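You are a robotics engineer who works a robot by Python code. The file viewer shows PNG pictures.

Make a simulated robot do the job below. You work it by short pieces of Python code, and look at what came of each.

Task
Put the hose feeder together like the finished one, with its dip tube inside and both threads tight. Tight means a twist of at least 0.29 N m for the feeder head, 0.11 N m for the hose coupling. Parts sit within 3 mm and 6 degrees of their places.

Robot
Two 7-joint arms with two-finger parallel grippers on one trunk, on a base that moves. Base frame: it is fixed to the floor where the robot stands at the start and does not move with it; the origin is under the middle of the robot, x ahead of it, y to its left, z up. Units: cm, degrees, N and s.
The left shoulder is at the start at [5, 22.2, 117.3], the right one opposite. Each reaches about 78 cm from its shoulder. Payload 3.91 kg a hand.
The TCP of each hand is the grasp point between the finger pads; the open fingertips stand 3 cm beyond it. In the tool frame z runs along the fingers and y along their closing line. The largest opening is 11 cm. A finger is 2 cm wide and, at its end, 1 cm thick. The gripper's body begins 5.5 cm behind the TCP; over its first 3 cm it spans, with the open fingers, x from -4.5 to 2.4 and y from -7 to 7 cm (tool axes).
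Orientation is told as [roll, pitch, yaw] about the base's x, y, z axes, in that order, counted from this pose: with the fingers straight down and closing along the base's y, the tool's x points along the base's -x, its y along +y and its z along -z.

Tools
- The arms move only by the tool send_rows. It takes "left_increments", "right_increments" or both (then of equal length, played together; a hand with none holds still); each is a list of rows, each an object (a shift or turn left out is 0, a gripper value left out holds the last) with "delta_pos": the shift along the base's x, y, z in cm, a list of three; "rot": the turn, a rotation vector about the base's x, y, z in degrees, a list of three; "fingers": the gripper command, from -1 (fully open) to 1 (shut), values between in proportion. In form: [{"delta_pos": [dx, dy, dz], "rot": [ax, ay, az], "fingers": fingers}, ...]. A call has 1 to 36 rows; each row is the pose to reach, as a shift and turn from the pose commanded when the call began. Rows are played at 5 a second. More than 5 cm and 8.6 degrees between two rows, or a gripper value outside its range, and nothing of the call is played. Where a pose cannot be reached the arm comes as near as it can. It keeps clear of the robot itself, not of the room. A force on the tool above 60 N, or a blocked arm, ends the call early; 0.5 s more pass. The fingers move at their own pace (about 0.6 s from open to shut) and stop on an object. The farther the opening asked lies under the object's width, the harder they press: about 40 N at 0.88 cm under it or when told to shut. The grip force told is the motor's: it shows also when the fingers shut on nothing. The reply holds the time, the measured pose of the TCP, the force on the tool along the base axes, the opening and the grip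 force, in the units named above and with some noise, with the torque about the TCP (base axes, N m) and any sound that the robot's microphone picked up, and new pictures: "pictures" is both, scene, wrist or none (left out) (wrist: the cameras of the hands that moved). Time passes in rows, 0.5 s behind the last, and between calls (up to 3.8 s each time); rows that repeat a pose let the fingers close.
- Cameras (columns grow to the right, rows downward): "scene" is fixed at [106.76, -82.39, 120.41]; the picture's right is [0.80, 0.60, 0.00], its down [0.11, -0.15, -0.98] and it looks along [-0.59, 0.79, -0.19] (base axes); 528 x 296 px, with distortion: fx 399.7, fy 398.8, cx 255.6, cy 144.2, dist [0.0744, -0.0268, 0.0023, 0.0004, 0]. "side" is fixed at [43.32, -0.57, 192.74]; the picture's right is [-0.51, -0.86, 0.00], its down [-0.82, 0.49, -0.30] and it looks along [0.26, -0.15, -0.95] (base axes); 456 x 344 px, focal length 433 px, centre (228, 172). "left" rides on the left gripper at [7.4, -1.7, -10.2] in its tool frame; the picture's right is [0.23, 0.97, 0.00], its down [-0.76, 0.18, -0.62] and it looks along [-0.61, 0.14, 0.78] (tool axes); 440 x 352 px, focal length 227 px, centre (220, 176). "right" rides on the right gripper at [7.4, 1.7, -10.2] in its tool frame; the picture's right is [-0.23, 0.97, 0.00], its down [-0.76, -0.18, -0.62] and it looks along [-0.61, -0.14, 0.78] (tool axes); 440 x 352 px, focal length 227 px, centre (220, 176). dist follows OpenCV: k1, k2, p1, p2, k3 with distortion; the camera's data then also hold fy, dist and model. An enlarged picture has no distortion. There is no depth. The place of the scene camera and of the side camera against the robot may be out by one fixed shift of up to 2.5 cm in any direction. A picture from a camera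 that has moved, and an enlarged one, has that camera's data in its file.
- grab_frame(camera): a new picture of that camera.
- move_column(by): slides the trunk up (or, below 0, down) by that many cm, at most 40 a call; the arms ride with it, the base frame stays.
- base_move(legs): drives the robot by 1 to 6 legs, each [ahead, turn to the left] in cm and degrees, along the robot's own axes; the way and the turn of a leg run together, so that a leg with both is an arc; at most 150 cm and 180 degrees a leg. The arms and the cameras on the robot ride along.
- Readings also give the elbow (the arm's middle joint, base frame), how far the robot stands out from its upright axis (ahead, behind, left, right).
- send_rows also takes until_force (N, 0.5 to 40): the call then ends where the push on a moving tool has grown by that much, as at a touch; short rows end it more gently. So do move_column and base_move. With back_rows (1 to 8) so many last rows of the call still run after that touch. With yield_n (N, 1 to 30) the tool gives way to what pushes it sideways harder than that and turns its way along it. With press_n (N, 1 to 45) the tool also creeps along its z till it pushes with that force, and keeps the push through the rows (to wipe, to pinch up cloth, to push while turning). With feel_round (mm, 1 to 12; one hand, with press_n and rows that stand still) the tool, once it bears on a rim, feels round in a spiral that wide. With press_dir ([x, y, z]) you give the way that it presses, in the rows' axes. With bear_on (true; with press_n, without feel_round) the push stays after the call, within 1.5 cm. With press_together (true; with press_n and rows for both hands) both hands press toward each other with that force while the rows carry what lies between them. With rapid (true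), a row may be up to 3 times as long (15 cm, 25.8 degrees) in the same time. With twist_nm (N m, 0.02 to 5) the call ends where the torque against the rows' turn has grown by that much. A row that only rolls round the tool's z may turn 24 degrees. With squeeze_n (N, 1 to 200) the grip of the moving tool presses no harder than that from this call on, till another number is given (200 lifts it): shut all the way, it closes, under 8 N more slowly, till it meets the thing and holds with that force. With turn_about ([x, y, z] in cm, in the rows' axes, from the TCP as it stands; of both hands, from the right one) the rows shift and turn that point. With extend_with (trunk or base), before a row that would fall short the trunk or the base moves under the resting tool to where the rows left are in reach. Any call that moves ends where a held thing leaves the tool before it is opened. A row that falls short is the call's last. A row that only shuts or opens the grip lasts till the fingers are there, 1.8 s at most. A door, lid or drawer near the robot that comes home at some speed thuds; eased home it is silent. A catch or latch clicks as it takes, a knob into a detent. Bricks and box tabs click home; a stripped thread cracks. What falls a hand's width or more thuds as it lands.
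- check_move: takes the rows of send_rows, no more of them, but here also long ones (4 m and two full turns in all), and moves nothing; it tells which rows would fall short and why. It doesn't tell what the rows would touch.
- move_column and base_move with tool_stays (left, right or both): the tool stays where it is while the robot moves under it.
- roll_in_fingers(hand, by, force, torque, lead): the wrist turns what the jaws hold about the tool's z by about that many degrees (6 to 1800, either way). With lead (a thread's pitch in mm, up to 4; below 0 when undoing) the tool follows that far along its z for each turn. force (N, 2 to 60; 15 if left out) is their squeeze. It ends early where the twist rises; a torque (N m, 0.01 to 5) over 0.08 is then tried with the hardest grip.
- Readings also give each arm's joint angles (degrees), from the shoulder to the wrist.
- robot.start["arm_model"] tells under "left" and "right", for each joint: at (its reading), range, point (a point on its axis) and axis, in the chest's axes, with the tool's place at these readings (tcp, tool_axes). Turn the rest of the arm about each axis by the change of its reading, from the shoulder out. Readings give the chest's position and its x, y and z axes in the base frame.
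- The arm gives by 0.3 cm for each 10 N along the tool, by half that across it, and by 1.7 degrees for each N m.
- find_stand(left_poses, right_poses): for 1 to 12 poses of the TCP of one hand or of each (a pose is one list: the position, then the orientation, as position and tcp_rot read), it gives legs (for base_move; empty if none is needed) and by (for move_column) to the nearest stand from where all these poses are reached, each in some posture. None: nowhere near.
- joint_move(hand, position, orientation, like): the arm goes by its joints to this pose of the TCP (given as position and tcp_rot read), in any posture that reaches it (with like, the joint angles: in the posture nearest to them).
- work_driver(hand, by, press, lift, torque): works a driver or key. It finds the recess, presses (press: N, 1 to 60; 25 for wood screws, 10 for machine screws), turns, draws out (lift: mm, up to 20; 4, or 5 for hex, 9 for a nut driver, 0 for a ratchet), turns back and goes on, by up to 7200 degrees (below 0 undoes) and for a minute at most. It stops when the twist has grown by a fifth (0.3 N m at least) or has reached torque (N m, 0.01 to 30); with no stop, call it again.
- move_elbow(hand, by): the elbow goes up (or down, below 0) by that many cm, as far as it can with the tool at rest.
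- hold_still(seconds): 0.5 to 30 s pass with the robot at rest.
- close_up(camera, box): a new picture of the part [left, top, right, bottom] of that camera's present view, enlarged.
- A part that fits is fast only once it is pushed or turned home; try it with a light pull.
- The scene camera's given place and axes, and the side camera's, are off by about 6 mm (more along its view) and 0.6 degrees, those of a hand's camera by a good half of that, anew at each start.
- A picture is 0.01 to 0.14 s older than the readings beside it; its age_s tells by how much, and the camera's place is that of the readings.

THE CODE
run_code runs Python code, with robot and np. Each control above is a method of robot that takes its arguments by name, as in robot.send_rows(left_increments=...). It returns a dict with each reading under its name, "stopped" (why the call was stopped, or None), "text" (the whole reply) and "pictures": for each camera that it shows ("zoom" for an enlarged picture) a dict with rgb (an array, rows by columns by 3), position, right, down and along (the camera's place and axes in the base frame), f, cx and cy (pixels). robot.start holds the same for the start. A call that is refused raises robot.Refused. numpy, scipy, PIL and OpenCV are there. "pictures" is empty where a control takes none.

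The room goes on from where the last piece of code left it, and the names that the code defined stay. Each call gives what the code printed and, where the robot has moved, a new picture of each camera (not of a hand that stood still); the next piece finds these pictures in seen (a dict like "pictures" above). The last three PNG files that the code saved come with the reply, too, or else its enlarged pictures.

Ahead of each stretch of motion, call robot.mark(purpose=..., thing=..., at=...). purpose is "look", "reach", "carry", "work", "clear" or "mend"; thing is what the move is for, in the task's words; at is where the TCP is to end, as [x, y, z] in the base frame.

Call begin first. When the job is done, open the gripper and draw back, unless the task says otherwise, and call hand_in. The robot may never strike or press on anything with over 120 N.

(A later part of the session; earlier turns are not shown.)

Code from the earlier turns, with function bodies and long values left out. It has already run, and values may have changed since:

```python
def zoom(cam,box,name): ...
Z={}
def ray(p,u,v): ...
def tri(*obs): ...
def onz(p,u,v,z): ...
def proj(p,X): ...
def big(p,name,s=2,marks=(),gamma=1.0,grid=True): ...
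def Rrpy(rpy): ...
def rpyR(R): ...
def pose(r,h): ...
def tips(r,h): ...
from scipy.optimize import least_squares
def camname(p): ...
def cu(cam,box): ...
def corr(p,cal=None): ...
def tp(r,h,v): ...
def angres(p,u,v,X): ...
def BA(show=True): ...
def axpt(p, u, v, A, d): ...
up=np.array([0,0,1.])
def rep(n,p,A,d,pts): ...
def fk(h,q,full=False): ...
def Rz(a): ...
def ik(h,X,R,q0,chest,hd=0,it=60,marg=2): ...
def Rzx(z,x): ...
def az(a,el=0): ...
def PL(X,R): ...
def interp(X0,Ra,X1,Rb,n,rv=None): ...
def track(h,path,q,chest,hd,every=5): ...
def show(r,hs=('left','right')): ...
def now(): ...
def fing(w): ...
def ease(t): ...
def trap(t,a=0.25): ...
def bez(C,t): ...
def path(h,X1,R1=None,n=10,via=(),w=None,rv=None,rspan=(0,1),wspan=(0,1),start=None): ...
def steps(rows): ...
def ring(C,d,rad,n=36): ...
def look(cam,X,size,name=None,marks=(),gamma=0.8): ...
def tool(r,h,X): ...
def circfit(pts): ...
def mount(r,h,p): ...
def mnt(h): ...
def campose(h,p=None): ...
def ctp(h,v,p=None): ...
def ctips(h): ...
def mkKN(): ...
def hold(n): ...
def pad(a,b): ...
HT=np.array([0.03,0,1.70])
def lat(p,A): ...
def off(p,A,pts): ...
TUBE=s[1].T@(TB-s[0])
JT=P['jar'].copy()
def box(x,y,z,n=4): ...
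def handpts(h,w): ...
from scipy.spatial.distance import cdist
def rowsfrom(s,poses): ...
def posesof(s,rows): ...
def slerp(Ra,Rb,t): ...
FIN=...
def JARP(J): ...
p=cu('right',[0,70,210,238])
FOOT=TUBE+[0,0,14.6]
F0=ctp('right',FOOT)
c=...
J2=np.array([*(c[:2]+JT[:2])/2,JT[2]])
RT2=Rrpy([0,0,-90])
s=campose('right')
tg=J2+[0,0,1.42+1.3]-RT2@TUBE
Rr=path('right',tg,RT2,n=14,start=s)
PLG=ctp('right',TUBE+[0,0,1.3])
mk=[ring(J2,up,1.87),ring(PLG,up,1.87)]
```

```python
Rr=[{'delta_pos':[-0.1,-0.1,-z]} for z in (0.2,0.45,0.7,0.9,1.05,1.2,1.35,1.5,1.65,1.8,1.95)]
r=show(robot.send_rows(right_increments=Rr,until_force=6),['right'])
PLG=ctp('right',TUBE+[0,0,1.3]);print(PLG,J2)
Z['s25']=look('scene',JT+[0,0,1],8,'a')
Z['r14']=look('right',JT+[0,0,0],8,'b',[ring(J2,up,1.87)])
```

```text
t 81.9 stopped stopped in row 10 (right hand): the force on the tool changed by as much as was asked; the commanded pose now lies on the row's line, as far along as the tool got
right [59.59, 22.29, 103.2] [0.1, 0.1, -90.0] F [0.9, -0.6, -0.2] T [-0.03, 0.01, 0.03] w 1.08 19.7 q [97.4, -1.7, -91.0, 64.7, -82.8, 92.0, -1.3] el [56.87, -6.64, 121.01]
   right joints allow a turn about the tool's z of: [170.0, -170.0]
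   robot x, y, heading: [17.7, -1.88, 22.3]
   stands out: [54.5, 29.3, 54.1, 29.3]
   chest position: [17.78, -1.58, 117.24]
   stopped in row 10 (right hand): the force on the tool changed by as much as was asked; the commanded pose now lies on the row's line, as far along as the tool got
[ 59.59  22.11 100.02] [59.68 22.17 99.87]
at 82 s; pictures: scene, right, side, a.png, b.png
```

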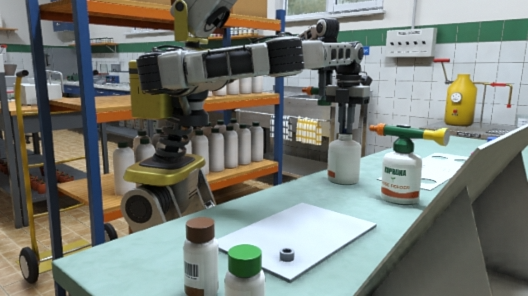

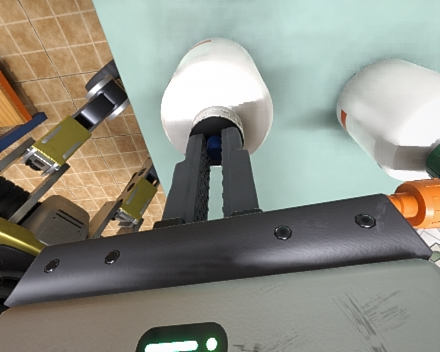

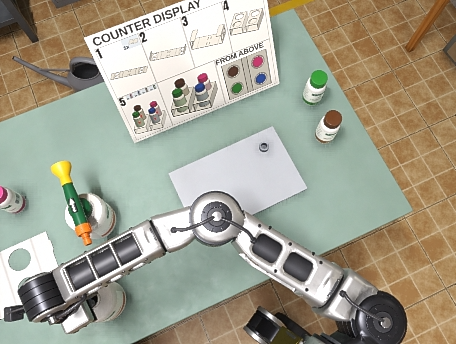

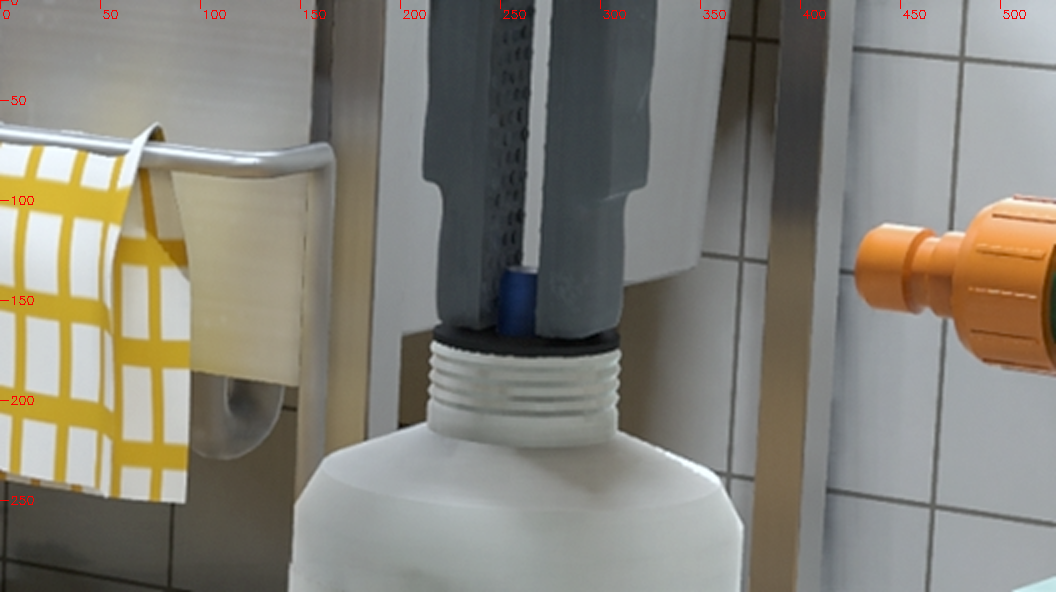

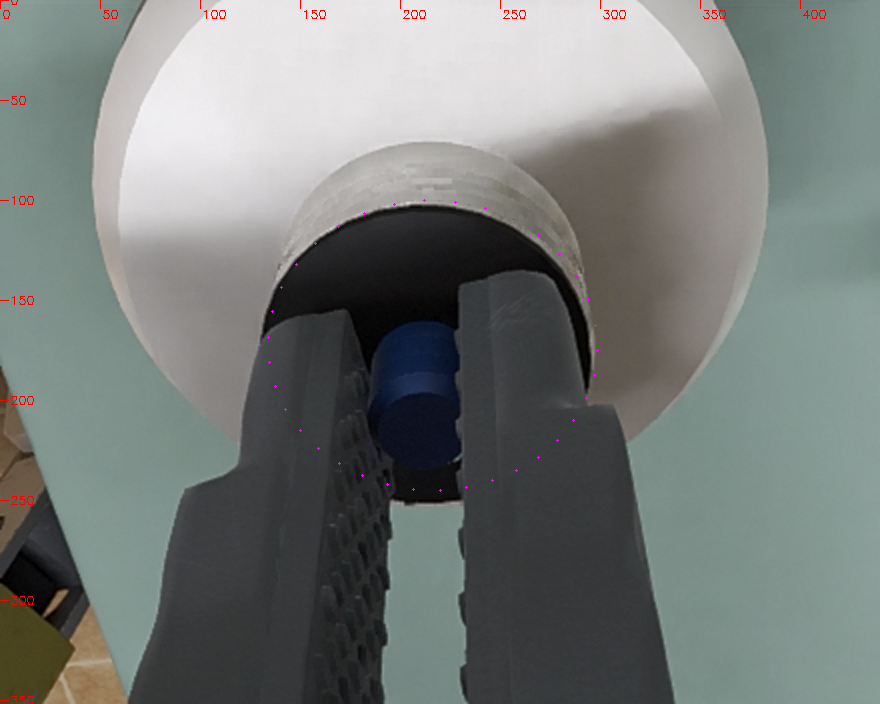

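```python
ch=np.array(now()['chest position']);hd=22.2
print(now()['chest axes'])
OBS=np.vstack([FIN,JARP(J2)]);HP=handpts('right',11)
q0=now()['right_joint angles']
def jsim(qa,qb,h='right'):
    out=[]
    for t in np.linspace(0,1,11):
        X,R=fk(h,np.array(qa)+(np.array(qb)-qa)*t);X=Rz(hd)@X+ch;R=Rz(hd)@R;A=X+HP@R.T
        out.append([*X,cdist(A,OBS).min(),A[:,2].min()])
    return np.array(out)
for a in (60,70,80):
  for S_ in ([59.5,20,106],[57,14,105],[56,10,104]):
    qa=q0
    for X,R in interp(campose('right')[0],RT2,S_,RT2,5): qa,e,el=ik('right',X,R,qa,ch,hd)
    G=np.array([J2[0],J2[1],93.5])-10*az(a)
    qb,e,el=ik('right',G,Rzx(az(a),up),[76,34,-127,118,-60,-58,-50],ch,hd)
    o=jsim(qa,qb);print(a,S_,qa.round(),qb.round(),el.round(),'clear',o[1:,3].min().round(1),'low',o[:,4].min().round(1),'len',np.linalg.norm(np.diff(o[:,:3],axis=0),axis=1).sum().round(1))
    if a==70: print(o.round(1))
```

```text
[[0.926, 0.3775, 0.0], [-0.3775, 0.926, 0.0], [0.0, 0.0, 1.0]]
60 [59.5, 20, 106] [100.   3. -89.  71. -81.  94.   1.] [  71.   31. -125.  120.  -52.  -69.  -61.] [ 59. -24. 108.] clear 0.1 low 89.0 len 30.1
60 [57, 14, 105] [100.  15. -89.  92. -81.  93.   9.] [  71.   31. -125.  120.  -52.  -69.  -61.] [ 59. -24. 108.] clear 0.2 low 89.0 len 29.0
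60 [56, 10, 104] [ 99.  22. -90. 102. -81.  92.  12.] [  71.   31. -125.  120.  -52.  -69.  -61.] [ 59. -24. 108.] clear 0.3 low 89.0 len 30.3
70 [59.5, 20, 106] [100.   3. -89.  71. -81.  94.   1.] [  77.   37. -129.  117.  -63.  -56.  -48.] [ 59. -27. 110.] clear 0.1 low 89.0 len 26.0
[[ 59.5  20.  106.    2.9 103. ]
 [ 59.   21.9 102.6   2.1  99.2]
 [ 58.1  23.4  99.7   0.3  96.2]
 [ 57.   24.4  97.4   0.3  94. ]
 [ 55.9  24.8  95.8   0.1  92.6]
 [ 54.9  24.6  94.7   0.1  92. ]
 [ 54.3  23.8  94.1   0.1  91.9]
 [ 54.1  22.2  93.9   0.3  91.3]
 [ 54.5  19.9  93.8   0.5  90.3]
 [ 55.3  16.8  93.7   0.3  89.6]
 [ 56.3  12.8  93.5   4.4  89. ]]
70 [57, 14, 105] [100.  15. -89.  92. -81.  93.   9.] [  77.   37. -129.  117.  -63.  -56.  -48.] [ 59. -27. 110.] clear 0.2 low 89.0 len 23.8
[[ 57.   14.  105.    5.  102. ]
 [ 55.6  16.2 101.7   1.2  98. ]
 [ 54.1  18.1  99.2   0.5  95.1]
 [ 52.7  19.6  97.3   0.9  93.2]
 [ 51.6  20.7  96.1   0.4  92.2]
 [ 51.   21.2  95.4   0.2  91.9]
 [ 51.1  21.1  95.    0.3  92. ]
 [ 51.8  20.3  94.7   0.4  91.9]
 [ 53.   18.7  94.5   1.   90.9]
 [ 54.6  16.2  94.1   0.2  89.9]
 [ 56.3  12.8  93.5   4.4  89. ]]
70 [56, 10, 104] [ 99.  22. -90. 102. -81.  92.  12.] [  77.   37. -129.  117.  -63.  -56.  -48.] [ 59. -27. 110.] clear 0.1 low 89.0 len 24.5
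[[ 56.   10.  104.    7.7 101. ]
 [ 54.1  12.5 100.9   3.4  97.1]
 [ 52.3  14.7  98.7   0.6  94.4]
 [ 50.8  16.6  97.1   0.2  92.7]
 [ 49.8  18.1  96.2   0.2  91.9]
 [ 49.4  19.1  95.7   0.1  91.8]
 [ 49.7  19.5  95.4   0.2  92.1]
 [ 50.8  19.1  95.1   0.4  92.2]
 [ 52.3  18.   94.8   0.4  91.1]
 [ 54.3  15.9  94.3   0.3  90.1]
 [ 56.3  12.8  93.5   4.4  89. ]]
80 [59.5, 20, 106] [100.   3. -89.  71. -81.  94.   1.] [  81.   40. -130.  111.  -80.  -46.  -29.] [ 59. -28. 112.] clear 0.2 low 89.0 len 24.3
80 [57, 14, 105] [100.  15. -89.  92. -81.  93.   9.] [  81.   40. -130.  111.  -80.  -46.  -29.] [ 59. -28. 112.] clear 0.3 low 89.0 len 20.7
80 [56, 10, 104] [ 99.  22. -90. 102. -81.  92.  12.] [  81.   40. -130.  111.  -80.  -46.  -29.] [ 59. -28. 112.] clear 0.1 low 89.0 len 20.2
at 82 s; pictures: none, as the robot has not moved
```

```python
AJ=70;RJ=Rzx(az(AJ),up);s=campose('right')
G=np.array([J2[0],J2[1],92.5])-9.5*az(AJ)
qb,e,elb=ik('right',G,RJ,[78,36,-130,117,-62,-57,-46],ch,hd);print(qb.round(),elb)
q0=np.array(now()['right_joint angles']);q0,e,el0=ik('right',s[0],s[1],q0,ch,hd)
n=26;Rp=[];q=q0.copy();W=[]
for i in range(1,n+1):
    t=i/n;u=trap((t-0.12)/0.88,0.2)
    X=bez([s[0],s[0]+[0,0,6],s[0]+[-2,-11,3],G+[-0.5,-2,5],G],trap(t,0.15))
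    qw=(q0+(qb-q0)*u)[4:];ez=el0[2]+(elb[2]-el0[2])*u
    def f(x):
        Xc,R,pts,_=fk('right',[*x,*qw],True);return [*(Rz(hd)@Xc+ch-X),pts[3][2]+ch[2]-ez]
    q=np.array([*least_squares(f,q[:4]).x,*qw]);Xc,R=fk('right',q);R=Rz(hd)@R;Rp.append((X,R))
    w=3+8*np.clip((t-0.1)/0.5,0,1);W.append(w);A=X+handpts('right',w)@R.T
    print(i,X.round(1),q.round(),R[:,2],cdist(A,JARP(J2)).min().round(1),cdist(A,FIN).min().round(1),A[:,2].min().round(1))
Rr=[{'delta_pos':[0,0,0],'fingers':fing(3)}]+[dict(a,fingers=fing(w)) for a,w in zip(rowsfrom(s,Rp),W)];print(steps(Rr))
track('right',Rp,q0,ch,hd,3)
print(robot.check_move(right_increments=Rr)['text'])
```

```text
[  77.   34. -130.  115.  -63.  -57.  -46.] [ 59.32 -25.4  110.19]
1 [ 59.6  22.3 103.6] [ 97.  -2. -91.  65. -83.  92.  -1.] [-0.    0.01 -1.  ] 0.6 7.0 100.5
2 [ 59.6  22.3 103.9] [ 97.  -1. -90.  65. -83.  92.  -1.] [-0.01  0.02 -1.  ] 0.9 7.1 100.9
3 [ 59.6  22.1 104.5] [ 97.   0. -88.  66. -83.  92.  -1.] [-0.02  0.04 -1.  ] 0.9 7.3 101.4
4 [ 59.5  21.8 105.2] [ 97.   2. -87.  69. -83.  91.  -1.] [-0.03  0.08 -1.  ] 1.4 7.1 102.0
5 [ 59.4  21.3 105.7] [ 97.   6. -85.  73. -82.  89.  -2.] [-0.05  0.14 -0.99] 1.9 6.8 102.5
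6 [ 59.3  20.6 106.1] [ 96.  10. -84.  79. -82.  85.  -3.] [-0.07  0.22 -0.97] 2.2 6.5 102.7
7 [ 59.1  19.8 106.2] [ 95.  16. -84.  85. -81.  79.  -5.] [-0.09  0.32 -0.94] 2.5 6.2 102.9
8 [ 58.9  19.  106.2] [ 94.  21. -84.  91. -80.  71.  -8.] [-0.12  0.43 -0.89] 2.8 5.9 102.9
9 [ 58.7  18.1 106. ] [ 93.  27. -85.  97. -79.  63. -10.] [-0.14  0.54 -0.83] 3.0 5.6 102.8
10 [ 58.5  17.2 105.7] [ 92.  32. -87. 102. -78.  55. -13.] [-0.16  0.62 -0.77] 3.1 5.3 102.6
11 [ 58.2  16.4 105.2] [ 91.  37. -89. 106. -77.  46. -15.] [-0.17  0.7  -0.69] 3.2 5.1 102.3
12 [ 58.   15.6 104.6] [ 90.  41. -92. 109. -76.  38. -17.] [-0.17  0.77 -0.62] 3.3 5.0 101.8
13 [ 57.7  14.8 103.9] [ 89.  44. -94. 112. -75.  30. -20.] [-0.17  0.82 -0.54] 3.4 5.0 101.2
14 [ 57.5  14.2 103. ] [ 87.  47. -97. 115. -73.  22. -22.] [-0.15  0.87 -0.47] 3.6 4.9 100.5
15 [ 57.3  13.6 102.1] [  86.   49. -101.  117.  -72.   14.  -25.] [-0.12  0.91 -0.39] 3.3 4.9 99.7
16 [ 57.1  13.1 101.1] [  84.   50. -104.  118.  -71.    6.  -27.] [-0.09  0.94 -0.33] 3.1 5.3 98.6
17 [ 56.9  12.8 100.1] [  83.   51. -107.  120.  -70.   -3.  -30.] [-0.04  0.96 -0.26] 3.1 5.8 97.1
18 [56.7 12.5 99. ] [  82.   51. -111.  120.  -69.  -11.  -32.] [ 0.01  0.98 -0.21] 3.1 6.4 95.6
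19 [56.6 12.4 97.8] [  80.   49. -114.  120.  -68.  -19.  -35.] [ 0.07  0.98 -0.16] 3.3 7.1 94.2
20 [56.5 12.4 96.7] [  79.   48. -118.  120.  -67.  -27.  -37.] [ 0.13  0.98 -0.12] 3.6 7.9 92.8
21 [56.4 12.5 95.6] [  79.   45. -121.  120.  -66.  -35.  -40.] [ 0.19  0.98 -0.09] 3.8 8.7 91.5
22 [56.4 12.6 94.5] [  78.   42. -124.  118.  -65.  -43.  -42.] [ 0.25  0.97 -0.06] 4.0 9.4 90.2
23 [56.4 12.9 93.6] [  77.   39. -127.  117.  -64.  -49.  -44.] [ 0.29  0.96 -0.03] 4.0 9.5 89.2
24 [56.4 13.1 93. ] [  77.   36. -129.  116.  -63.  -54.  -45.] [ 0.32  0.95 -0.02] 4.1 9.4 88.5
25 [56.4 13.2 92.6] [  77.   35. -130.  115.  -63.  -56.  -46.] [ 0.34  0.94 -0.  ] 4.1 9.4 88.1
26 [56.4 13.2 92.5] [  77.   34. -130.  115.  -63.  -57.  -46.] [ 0.34  0.94 -0.  ] 4.0 9.4 88.0
(np.float64(1.14), np.float64(7.4))
2 [ 59.58  22.12 104.53] [ 98.   0. -89.  66. -82.  91.  -1.] err 0.01 elbow [ 57.  -7. 121.]
5 [ 59.26  20.58 106.09] [ 96.  10. -85.  79. -81.  84.  -3.] err 0.00 elbow [ 59. -12. 121.]
8 [ 58.69  18.1  106.05] [ 88.  26. -79.  97. -84.  68.  -9.] err 0.00 elbow [ 61. -20. 117.]
11 [ 57.98  15.58 104.61] [ 76.  39. -74. 109. -85.  50. -15.] err 0.00 elbow [ 59. -27. 112.]
14 [ 57.28  13.6  102.12] [ 62.  48. -72. 117. -89.  30. -18.] err 0.00 elbow [ 56. -32. 108.]
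17 [56.71 12.53 98.97] [  48.   51.  -71.  120. -109.   12.   -5.] err 0.01 elbow [ 53. -35. 104.]
20 [56.38 12.45 95.61] [  19.   42.  -51.  120. -138.   11.    5.] err 0.00 elbow [ 46. -34.  96.]
23 [56.39 13.06 92.98] [   6.   31.  -43.  116. -152.    8.    0.] err 0.00 elbow [ 40. -32.  91.]
25 [56.43 13.24 92.5 ] [   5.   29.  -42.  115. -154.    7.   -1.] err 0.00 elbow [ 39. -31.  91.]
every row is in reach
at 82 s; pictures: scene, side
```

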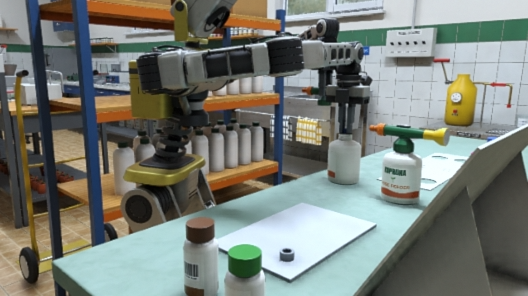

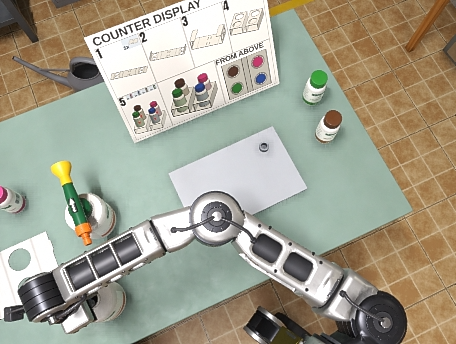

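```python
robot.mark(purpose='reach',thing='jar',at=[float(v) for v in np.array([J2[0],J2[1],91.9])-1.7*az(AJ)])
r=show(robot.send_rows(right_increments=Rr[:16]),['right'])
qa=np.array(r['right_joint angles'])
for d,z in ((9.5,92.5),(8,92.5)):
    G=np.array([J2[0],J2[1],z])-d*az(AJ)
    qb,e,elb=ik('right',G,RJ,[74,36,-124,117,-64,-53,-48],ch,hd);print(qb.round(),elb);print(jsim(qa,qb).round(1))
Z['s26']=look('scene',[58,5,100],30,'a')
Z['t13']=look('side',JT,10,'b',[ring(J2+[0,0,.2],up,1.87)])
```

```text
t 86.1 stopped None
right [57.3, 13.45, 102.06] [-7.4, 66.5, -90.3] F [-0.3, 0.1, 0.7] T [0.01, -0.04, -0.02] w 10.67 0.0 q [61.1, 47.9, -71.4, 116.8, -88.8, 30.5, -18.2] el [56.52, -32.41, 107.33]
   right joints allow a turn about the tool's z of: [190.0, -150.0]
   robot x, y, heading: [17.7, -1.88, 22.3]
   stands out: [49.2, 29.3, 54.1, 49.6]
   chest position: [17.79, -1.57, 117.24]
[  73.   37. -125.  115.  -64.  -54.  -49.] [ 58.68 -26.74 108.84]
[[ 57.2  13.5 102.    3.2  99.5]
 [ 56.   14.8 101.6   2.1  99. ]
 [ 55.   15.9 101.2   0.8  98. ]
 [ 54.3  16.6 100.6   0.2  97. ]
 [ 53.8  17.1  99.9   0.3  96. ]
 [ 53.7  17.2  99.    0.6  94.8]
 [ 53.8  17.1  97.9   0.6  93.5]
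 [ 54.2  16.7  96.7   0.5  92.2]
 [ 54.8  15.9  95.4   0.2  90.8]
 [ 55.5  14.7  93.9   1.8  89.4]
 [ 56.4  13.2  92.5   4.   88. ]]
[  73.   35. -124.  112.  -63.  -53.  -48.] [ 58.9  -25.54 108.72]
[[ 57.2  13.5 102.    3.2  99.5]
 [ 56.   15.  101.7   2.1  99. ]
 [ 55.1  16.1 101.3   0.7  98.1]
 [ 54.4  17.  100.7   0.1  97.1]
 [ 54.1  17.6 100.    0.5  96.1]
 [ 54.   17.9  99.1   0.2  94.9]
 [ 54.1  17.9  98.1   0.2  93.6]
 [ 54.6  17.6  96.8   0.6  92.3]
 [ 55.2  17.   95.4   0.4  90.8]
 [ 56.   16.   94.    0.8  89.4]
 [ 56.9  14.6  92.5   2.9  88. ]]
at 86 s; pictures: scene, right, side, a.png, b.png
```

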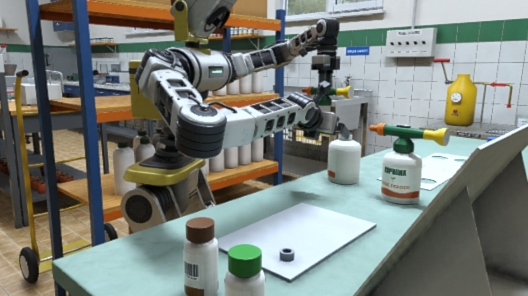

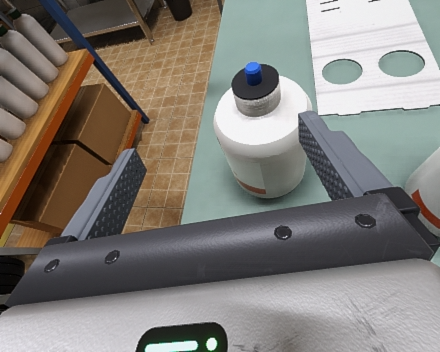

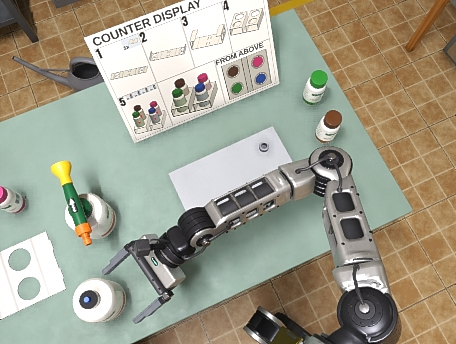

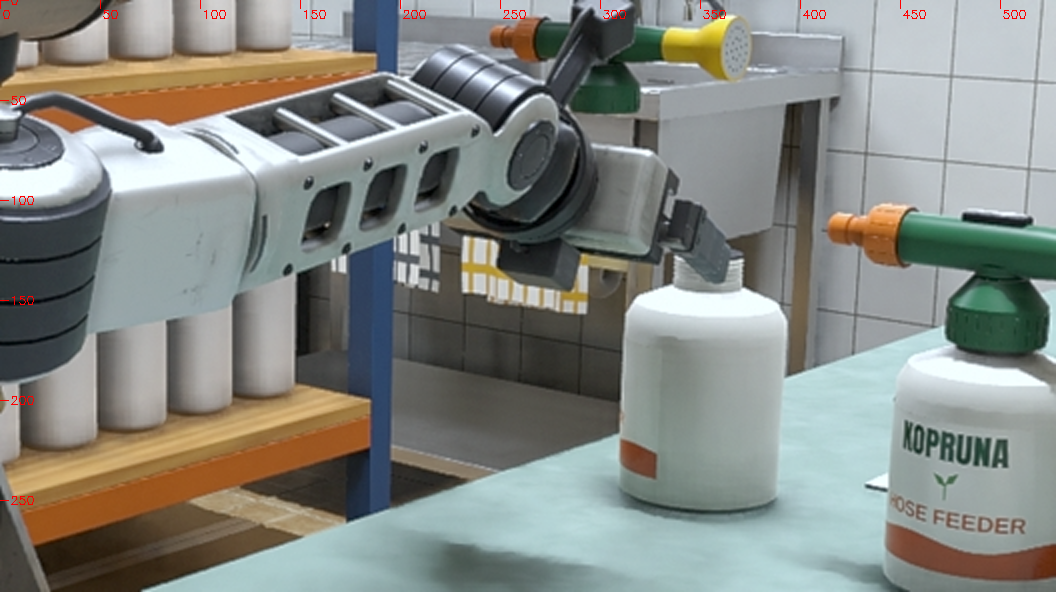

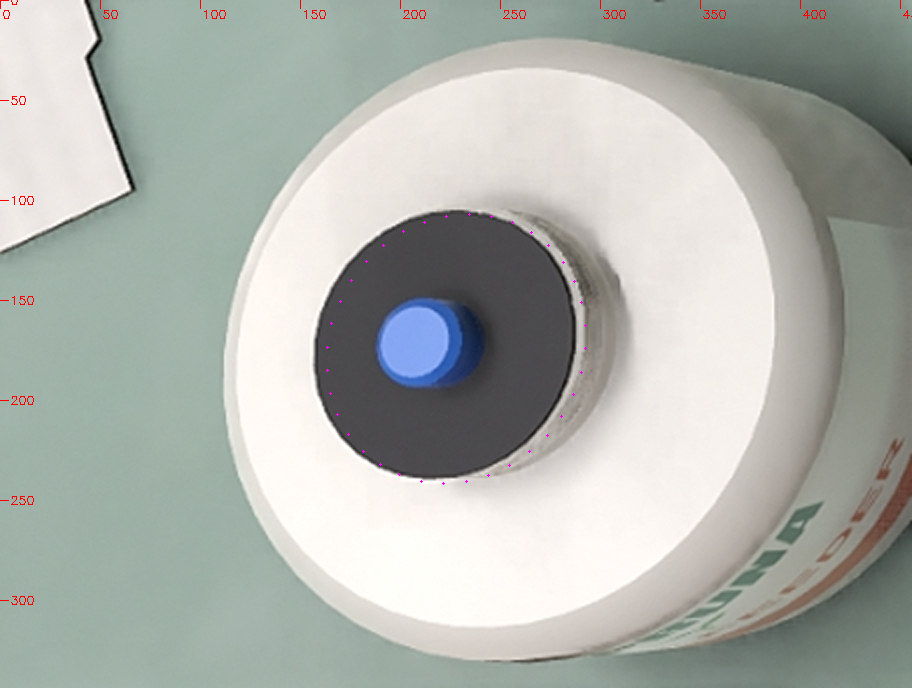

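```python
GF=np.array([J2[0],J2[1],92.0])-1.7*az(AJ)
res=[]
for a in (75,82,88):
  for X in ([56.5,11,93.5],[57,10,94],[57,11.5,96],[57.5,11,97],[57.5,10,96]):
    for seed in ([66,46,-105,120,-80,-30,-30],[74,46,-120,120,-80,-45,-30]):
        Rm=Rzx(az(a),up);qb,e,elb=ik('right',X,Rm,seed,ch,hd);o=jsim(qa,qb)
        q=qb;mc=9
        for t in np.linspace(0,1,15)[1:]:
            Xt=bez([X,GF-8*az(AJ),GF-6*az(AJ),GF],t);Rt=slerp(Rm,RJ,min(1,t*2));q,e,el=ik('right',Xt,Rt,q,ch,hd);mc=min(mc,cdist(Xt+HP@Rt.T,OBS).min())
        print(a,X,qb.round(),elb.round(),'clear',o[:,3].min().round(1),'end',q.round(),el.round(),round(mc,1))
```

```text
75 [56.5, 11, 93.5] [  61.   48. -109.  117.  -77.  -36.  -46.] [ 56. -33. 106.] clear 0.6 end [  60.   29. -105.  101.  -62.  -39.  -55.] [ 57. -23. 104.] 1.0
75 [56.5, 11, 93.5] [  72.   45. -122.  117.  -74.  -44.  -42.] [ 58. -31. 109.] clear 0.2 end [  69.   26. -116.  101.  -60.  -46.  -49.] [ 59. -21. 107.] 1.0
75 [57, 10, 94] [  62.   51. -109.  118.  -78.  -35.  -44.] [ 55. -34. 107.] clear 1.2 end [  60.   29. -105.  101.  -62.  -39.  -55.] [ 57. -23. 104.] 1.0
75 [57, 10, 94] [  73.   47. -123.  118.  -76.  -44.  -40.] [ 57. -32. 110.] clear 0.3 end [  69.   26. -116.  101.  -60.  -46.  -49.] [ 59. -21. 107.] 1.0
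75 [57, 11.5, 96] [  65.   49. -108.  120.  -71.  -34.  -49.] [ 56. -33. 108.] clear 1.2 end [  61.   29. -105.  101.  -62.  -39.  -54.] [ 57. -23. 104.] 1.0
75 [57, 11.5, 96] [  76.   46. -121.  120.  -70.  -42.  -44.] [ 58. -31. 111.] clear 0.6 end [  69.   26. -116.  101.  -60.  -46.  -48.] [ 59. -21. 107.] 1.0
75 [57.5, 11, 97] [  66.   51. -107.  121.  -70.  -33.  -48.] [ 56. -34. 108.] clear 1.8 end [  61.   29. -105.  101.  -62.  -39.  -54.] [ 57. -23. 104.] 1.0
75 [57.5, 11, 97] [  77.   48. -121.  121.  -69.  -41.  -44.] [ 58. -32. 112.] clear 1.3 end [  69.   26. -116.  101.  -60.  -47.  -48.] [ 59. -21. 107.] 1.0
75 [57.5, 10, 96] [  65.   52. -108.  120.  -75.  -33.  -45.] [ 55. -34. 108.] clear 1.6 end [  61.   29. -105.  101.  -62.  -39.  -54.] [ 57. -23. 104.] 1.0
75 [57.5, 10, 96] [  76.   49. -122.  120.  -73.  -41.  -41.] [ 57. -32. 111.] clear 0.9 end [  69.   26. -116.  101.  -60.  -47.  -48.] [ 59. -21. 107.] 1.0
82 [56.5, 11, 93.5] [  63.   49. -109.  114.  -92.  -31.  -29.] [ 56. -33. 107.] clear 1.1 end [  59.   30. -102.  101.  -62.  -38.  -56.] [ 57. -24. 103.] 1.0
82 [56.5, 11, 93.5] [  75.   45. -124.  114.  -86.  -40.  -29.] [ 58. -31. 110.] clear 0.3 end [  69.   27. -115.  101.  -60.  -46.  -49.] [ 59. -22. 106.] 1.0
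82 [57, 10, 94] [  64.   52. -109.  115.  -94.  -30.  -26.] [ 56. -34. 108.] clear 1.7 end [  58.   30. -102.  101.  -62.  -37.  -56.] [ 57. -24. 103.] 1.0
82 [57, 10, 94] [  76.   48. -124.  115.  -89.  -39.  -27.] [ 58. -32. 111.] clear 0.7 end [  68.   27. -115.  101.  -60.  -46.  -49.] [ 59. -22. 106.] 1.0
82 [57, 11.5, 96] [  66.   50. -108.  116.  -87.  -28.  -32.] [ 56. -33. 108.] clear 1.4 end [  60.   29. -104.  101.  -62.  -39.  -55.] [ 57. -23. 103.] 1.0
82 [57, 11.5, 96] [  78.   46. -123.  116.  -83.  -37.  -30.] [ 58. -31. 112.] clear 0.2 end [  69.   26. -116.  101.  -60.  -46.  -49.] [ 59. -21. 107.] 1.0
82 [57.5, 11, 97] [  68.   52. -108.  117.  -87.  -27.  -30.] [ 56. -34. 109.] clear 1.8 end [  60.   29. -104.  101.  -62.  -39.  -55.] [ 57. -23. 103.] 1.0
82 [57.5, 11, 97] [  80.   48. -122.  117.  -83.  -36.  -29.] [ 58. -32. 113.] clear 0.8 end [  69.   26. -116.  101.  -60.  -46.  -48.] [ 59. -21. 107.] 1.0
82 [57.5, 10, 96] [  67.   53. -108.  117.  -92.  -28.  -27.] [ 56. -35. 109.] clear 2.1 end [  59.   29. -103.  101.  -62.  -38.  -55.] [ 57. -24. 103.] 1.0
82 [57.5, 10, 96] [  79.   49. -124.  117.  -87.  -37.  -27.] [ 58. -33. 112.] clear 1.0 end [  69.   26. -115.  101.  -60.  -46.  -49.] [ 59. -21. 107.] 1.0
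88 [56.5, 11, 93.5] [  67.   49. -111.  111. -107.  -30.  -13.] [ 56. -33. 108.] clear 1.9 end [ 56.  30. -99. 101. -63. -35. -58.] [ 56. -24. 102.] 1.0
88 [56.5, 11, 93.5] [  78.   45. -125.  111.  -98.  -38.  -16.] [ 58. -31. 111.] clear 0.2 end [  67.   27. -113.  101.  -60.  -44.  -50.] [ 58. -22. 106.] 1.0
88 [57, 10, 94] [  68.   51. -112.  111. -110.  -30.  -10.] [ 56. -34. 109.] clear 2.4 end [ 55.  30. -98. 101. -63. -35. -58.] [ 56. -24. 102.] 1.0
88 [57, 10, 94] [  79.   47. -126.  111. -101.  -38.  -14.] [ 58. -32. 112.] clear 0.8 end [  67.   27. -113.  101.  -60.  -44.  -50.] [ 58. -22. 106.] 1.0
88 [57, 11.5, 96] [  70.   50. -110.  113. -104.  -27.  -13.] [ 57. -33. 109.] clear 1.9 end [  57.   30. -100.  101.  -63.  -36.  -57.] [ 56. -24. 102.] 1.0
88 [57, 11.5, 96] [  81.   46. -124.  113.  -96.  -35.  -16.] [ 58. -31. 113.] clear 0.6 end [  68.   27. -114.  101.  -60.  -45.  -50.] [ 58. -22. 106.] 1.0
88 [57.5, 11, 97] [  71.   52. -110.  114. -105.  -26.  -11.] [ 56. -34. 110.] clear 2.5 end [ 56.  30. -99. 101. -63. -36. -57.] [ 56. -24. 102.] 1.0
88 [57.5, 11, 97] [  83.   48. -124.  114.  -97.  -34.  -14.] [ 58. -32. 113.] clear 1.1 end [  68.   27. -114.  101.  -60.  -45.  -50.] [ 58. -22. 106.] 1.0
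88 [57.5, 10, 96] [  70.   53. -111.  114. -109.  -28.   -9.] [ 56. -34. 110.] clear 2.7 end [ 55.  30. -98. 101. -63. -35. -58.] [ 56. -24. 102.] 1.0
88 [57.5, 10, 96] [  82.   49. -125.  114. -100.  -36.  -13.] [ 58. -32. 113.] clear 1.4 end [  67.   27. -113.  101.  -60.  -45.  -50.] [ 58. -22. 106.] 1.0
at 86 s; pictures: none, as the robot has not moved
```

```python
Rm=Rzx(az(84,-3),up);X=[57.5,10,96]
qb,e,elb=ik('right',X,Rm,[66,53,-106,116,-96,-24,-22],ch,hd);print(qb.round(),elb,jsim(qa,qb)[:,3].min());print(rpyR(Rm),np.abs(Rrpy(rpyR(Rm))-Rm).max())
r=show(robot.joint_move(hand='right',position=X,orientation=[float(v) for v in rpyR(Rm)],like=[float(v) for v in qb]),['right'])
Z['s27']=look('scene',[58,5,96],26,'a')
Z['r15']=look('right',J2-[0,0,6],24,'b',[ring(J2+[0,0,.2],up,1.87),ring(J2-[0,0,3.6],up,4.5),ring([*J2[:2],86],up,4.4)])
```

```text
[  66.   54. -106.  117.  -94.  -22.  -24.] [ 55.41 -35.05 109.16] 2.367752359556746
[ -0.  87. -96.] 3.7470027081099033e-16
t 87.9 stopped None
right [57.52, 9.9, 95.95] [-0.5, 87.2, -96.4] F [1.3, 0.8, -0.4] T [0.0, 0.01, -0.02] w 10.67 0.0 q [66.4, 54.1, -105.8, 117.1, -94.4, -22.3, -23.7] el [55.42, -35.32, 109.2]
   robot x, y, heading: [17.7, -1.88, 22.3]
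   stands out: [48.2, 29.3, 54.1, 51.8]
   chest position: [17.79, -1.58, 117.22]
at 88 s; pictures: scene, right, side, a.png, b.png
```

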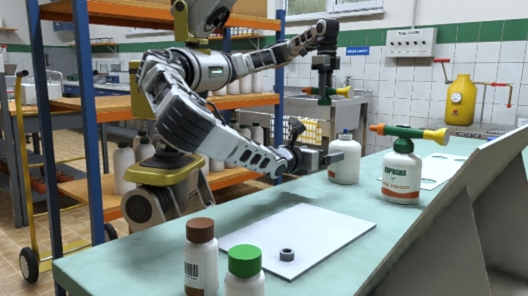

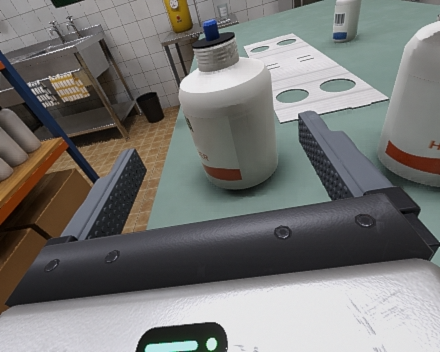

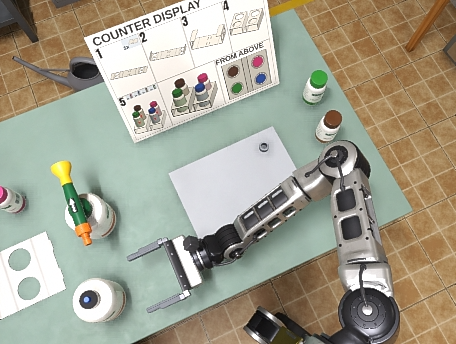

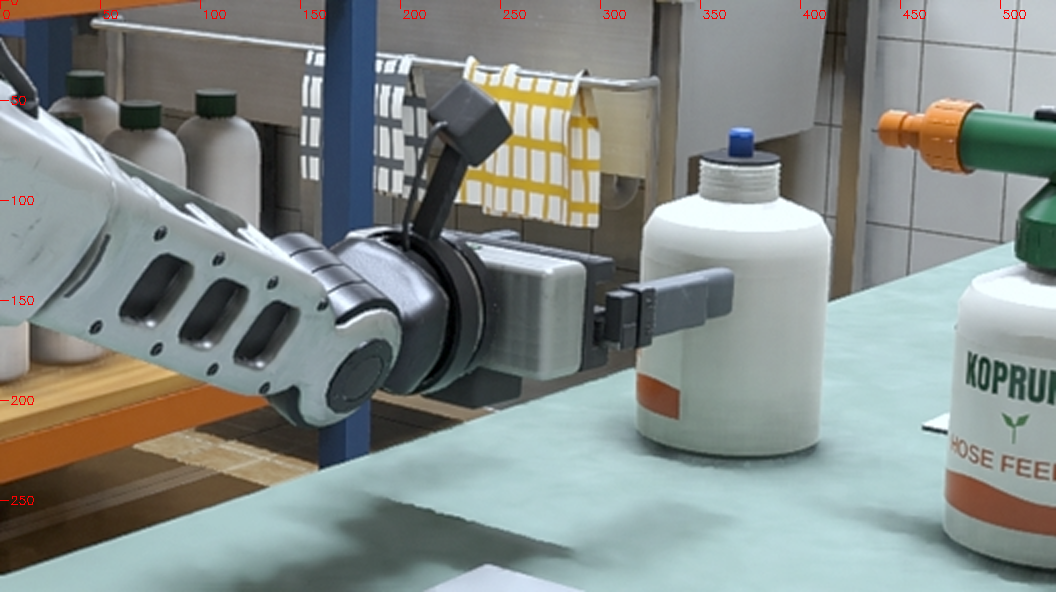

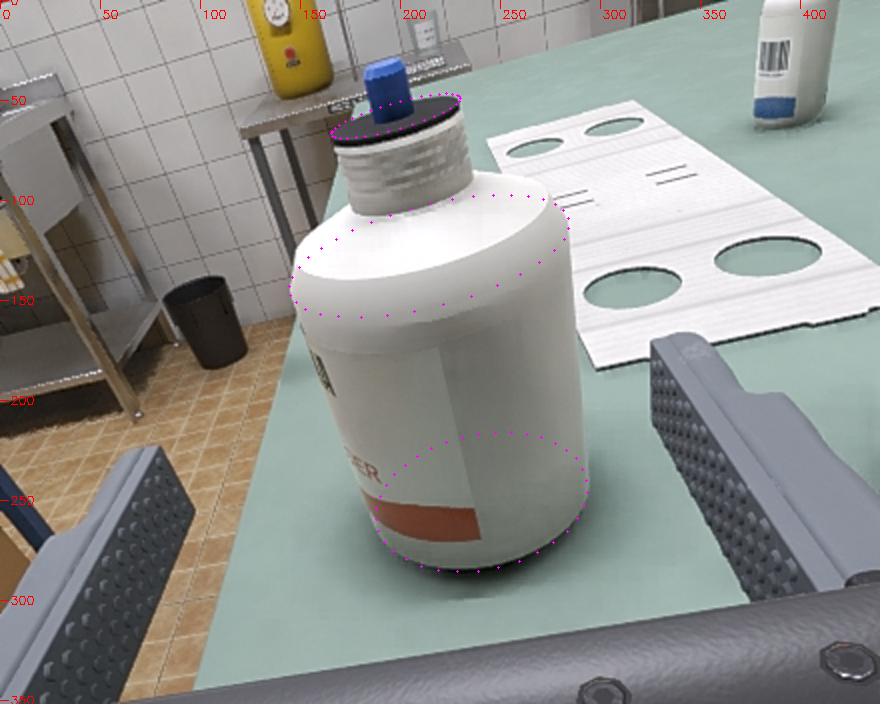

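```python
J3=np.array([59.72,22.2,99.87]);GF=np.array([J3[0],J3[1],92.1])-1.7*az(AJ)
Rr=path('right',GF,RJ,n=14,via=[GF-8*az(AJ),GF-6*az(AJ)],w=11,wspan=(0,0.05),rspan=(0,0.5),start=campose('right'))
c=robot.check_move(right_increments=Rr)['text'];print(c,steps(Rr));assert c.startswith('every row')
r=show(robot.send_rows(right_increments=Rr),['right'])
if r['stopped'] is None and np.linalg.norm(r['right_force'])<4:
    r=show(robot.send_rows(right_increments=[{'fingers':1.0}],squeeze_n=200),['right'])
print(campose('right')[0],GF)
Z['s28']=look('scene',[58,10,94],20,'a',[ring(J3+[0,0,.2],up,1.87)])
Z['t14']=look('side',J3+[0,-5,-3],26,'b',[ring(J3+[0,0,.2],up,1.87),ring(J3+[0,0,1.1],up,10,72)])
```

```text
every row is in reach (np.float64(1.32), np.float64(2.4))
t 91.2 stopped None
right [59.11, 20.74, 92.26] [-12.1, 89.6, -121.8] F [-0.3, 0.0, 0.5] T [-0.06, 0.01, -0.02] w 10.99 0.2 q [57.1, 29.8, -99.6, 101.0, -60.9, -35.5, -58.4] el [56.41, -23.74, 102.45]
   right joints allow a turn about the tool's z of: [360.0, -140.0]
   robot x, y, heading: [17.7, -1.88, 22.3]
   stands out: [53.5, 29.3, 54.1, 41.5]
   chest position: [17.78, -1.58, 117.22]
t 92.1 stopped None
right [59.11, 20.76, 92.23] [60.2, 89.9, -49.5] F [0.6, -0.1, 0.6] T [0.0, 0.0, -0.02] w 8.8 40.7 q [56.9, 29.7, -99.5, 100.7, -61.8, -35.6, -58.0] el [56.3, -23.92, 102.27]
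   left_mean force: [0.24, -0.39, -1.01]
   right_mean force: [-0.04, -0.19, 0.1]
   right joints allow a turn about the tool's z of: [360.0, -140.0]
   robot x, y, heading: [17.7, -1.89, 22.3]
   stands out: [52.7, 29.3, 54.1, 41.4]
   chest position: [17.79, -1.58, 117.22]
[59.07 20.64 92.17] [59.14 20.6  92.1 ]
at 92 s; pictures: scene, right, side, a.png, b.png
```

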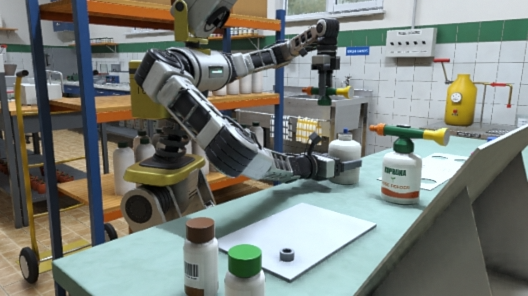

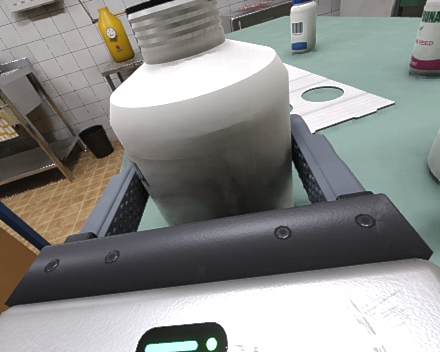

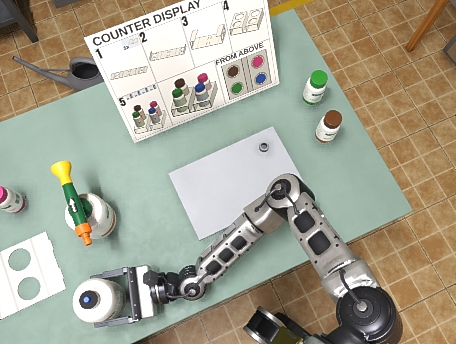

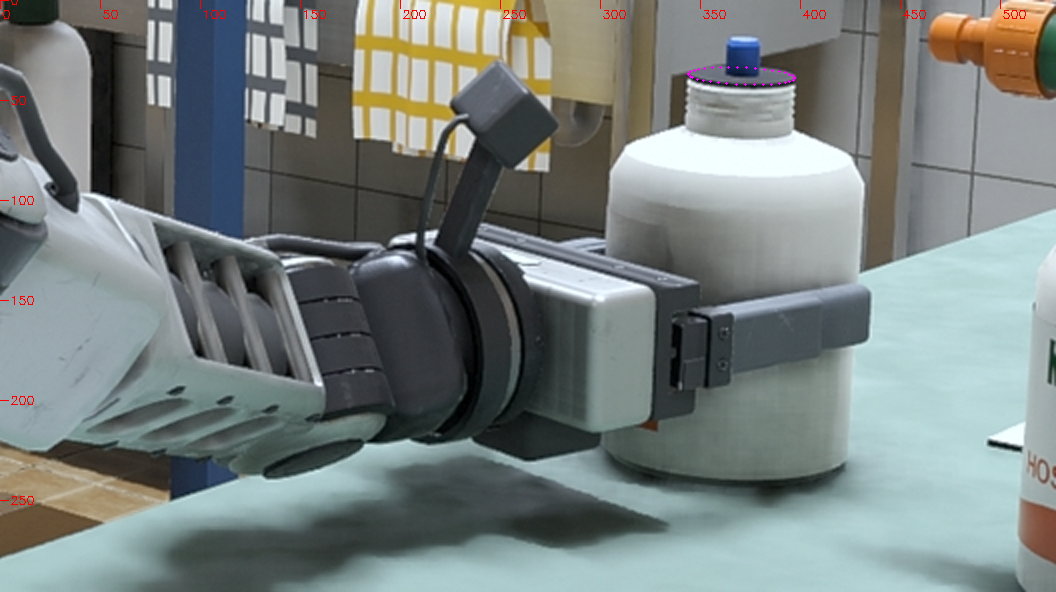

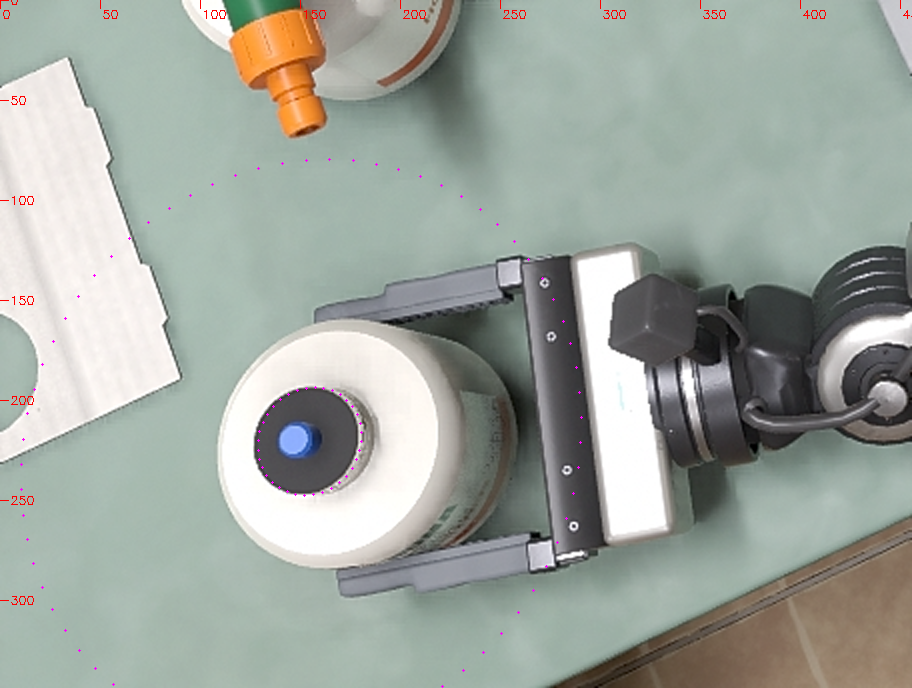

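```python
CAP=HT+[0,0,4.64]
sr=campose('right');JR=sr[1].T@(J3-sr[0]);dJ=np.array([-2.3,0.4,0]);J4=J3+dJ
sl=campose('left');RH=Rrpy([0,0,113]);tg=J4+[0,0,2.1]-RH@CAP
Lr=path('left',tg,RH,n=18,via=[tg+[0,0,4]],start=sl)
Rr=path('right',sr[0]+dJ+[0,0,-0.05],None,n=8,via=[sr[0]+[0,0,.5],sr[0]+dJ+[0,0,.5]],start=sr)
Lr,Rr=pad(Lr,Rr)
track('left',posesof(sl,Lr),now()['left_joint angles'],ch,hd,6)
c=robot.check_move(left_increments=Lr,right_increments=Rr)['text'];print(c,steps(Lr));assert c.startswith('every row')
robot.mark(purpose='carry',thing='feeder head',at=[float(v) for v in tg+[0,0,-3]])
r=show(robot.send_rows(left_increments=Lr,right_increments=Rr))
C0=ctp('left',CAP);J4=ctp('right',JR);print(C0,J4,campose('left')[1][:,2].round(4).tolist(),campose('right')[1][:,0].round(4).tolist(),sr[1][:,0].round(4).tolist())
mk=[ring(J4+[0,0,.2],up,1.87),ring(C0,up,2.33)]
Z['s29']=look('scene',J4+[0,0,3],11,'a',mk)
Z['l16']=look('left',J4+[0,0,2],16,'b',mk+[ring(J4-[0,0,2.55],up,3.95),ring(J4-[0,0,3.6],up,4.5)])
Z['t15']=look('side',J4+[0,0,2],16,'c',mk)
```

```text
5 [ 50.19  31.65 111.85] [ 110.   44.  -90.  102.  107. -101.   69.] err 0.00 elbow [ 26.  47. 125.]
11 [ 56.34  23.96 110.2 ] [110.  27. -95.  90. 108. -94. 119.] err 0.00 elbow [ 34.  41. 127.]
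17 [ 57.41  22.63 108.31] [110.  24. -99.  89. 109. -90. 154.] err 0.00 elbow [ 35.  40. 127.]
every row is in reach (np.float64(2.66), np.float64(7.6))
t 96.2 stopped None
left [57.3, 22.72, 108.3] [0.1, 0.0, 113.1] F [-0.1, 0.9, -0.8] T [0.0, 0.01, 0.02] w 2.49 39.8 q [110.4, 24.1, -98.9, 89.4, 108.6, -90.0, 154.8] el [34.38, 40.19, 126.81]
right [56.79, 21.23, 92.23] [54.3, 89.8, -55.6] F [0.2, 0.1, -0.3] T [-0.01, -0.02, 0.01] w 8.79 39.3 q [56.8, 28.3, -101.6, 103.2, -58.8, -39.3, -62.0] el [56.44, -23.14, 102.25]
   left joints allow a turn about the tool's z of: [330.0, -20.0]
   right joints allow a turn about the tool's z of: [360.0, -140.0]
   robot x, y, heading: [17.7, -1.88, 22.3]
   stands out: [51.4, 29.3, 39.0, 40.7]
   chest position: [17.78, -1.58, 117.25]
[ 57.42  22.59 101.95] [57.43 22.6  99.72] [-0.0034, 0.0002, -1.0] [-0.0008, 0.0037, 1.0] [-0.0034, 0.0032, 1.0]
at 96 s; pictures: scene, right, left, side, a.png, b.png, c.png
```

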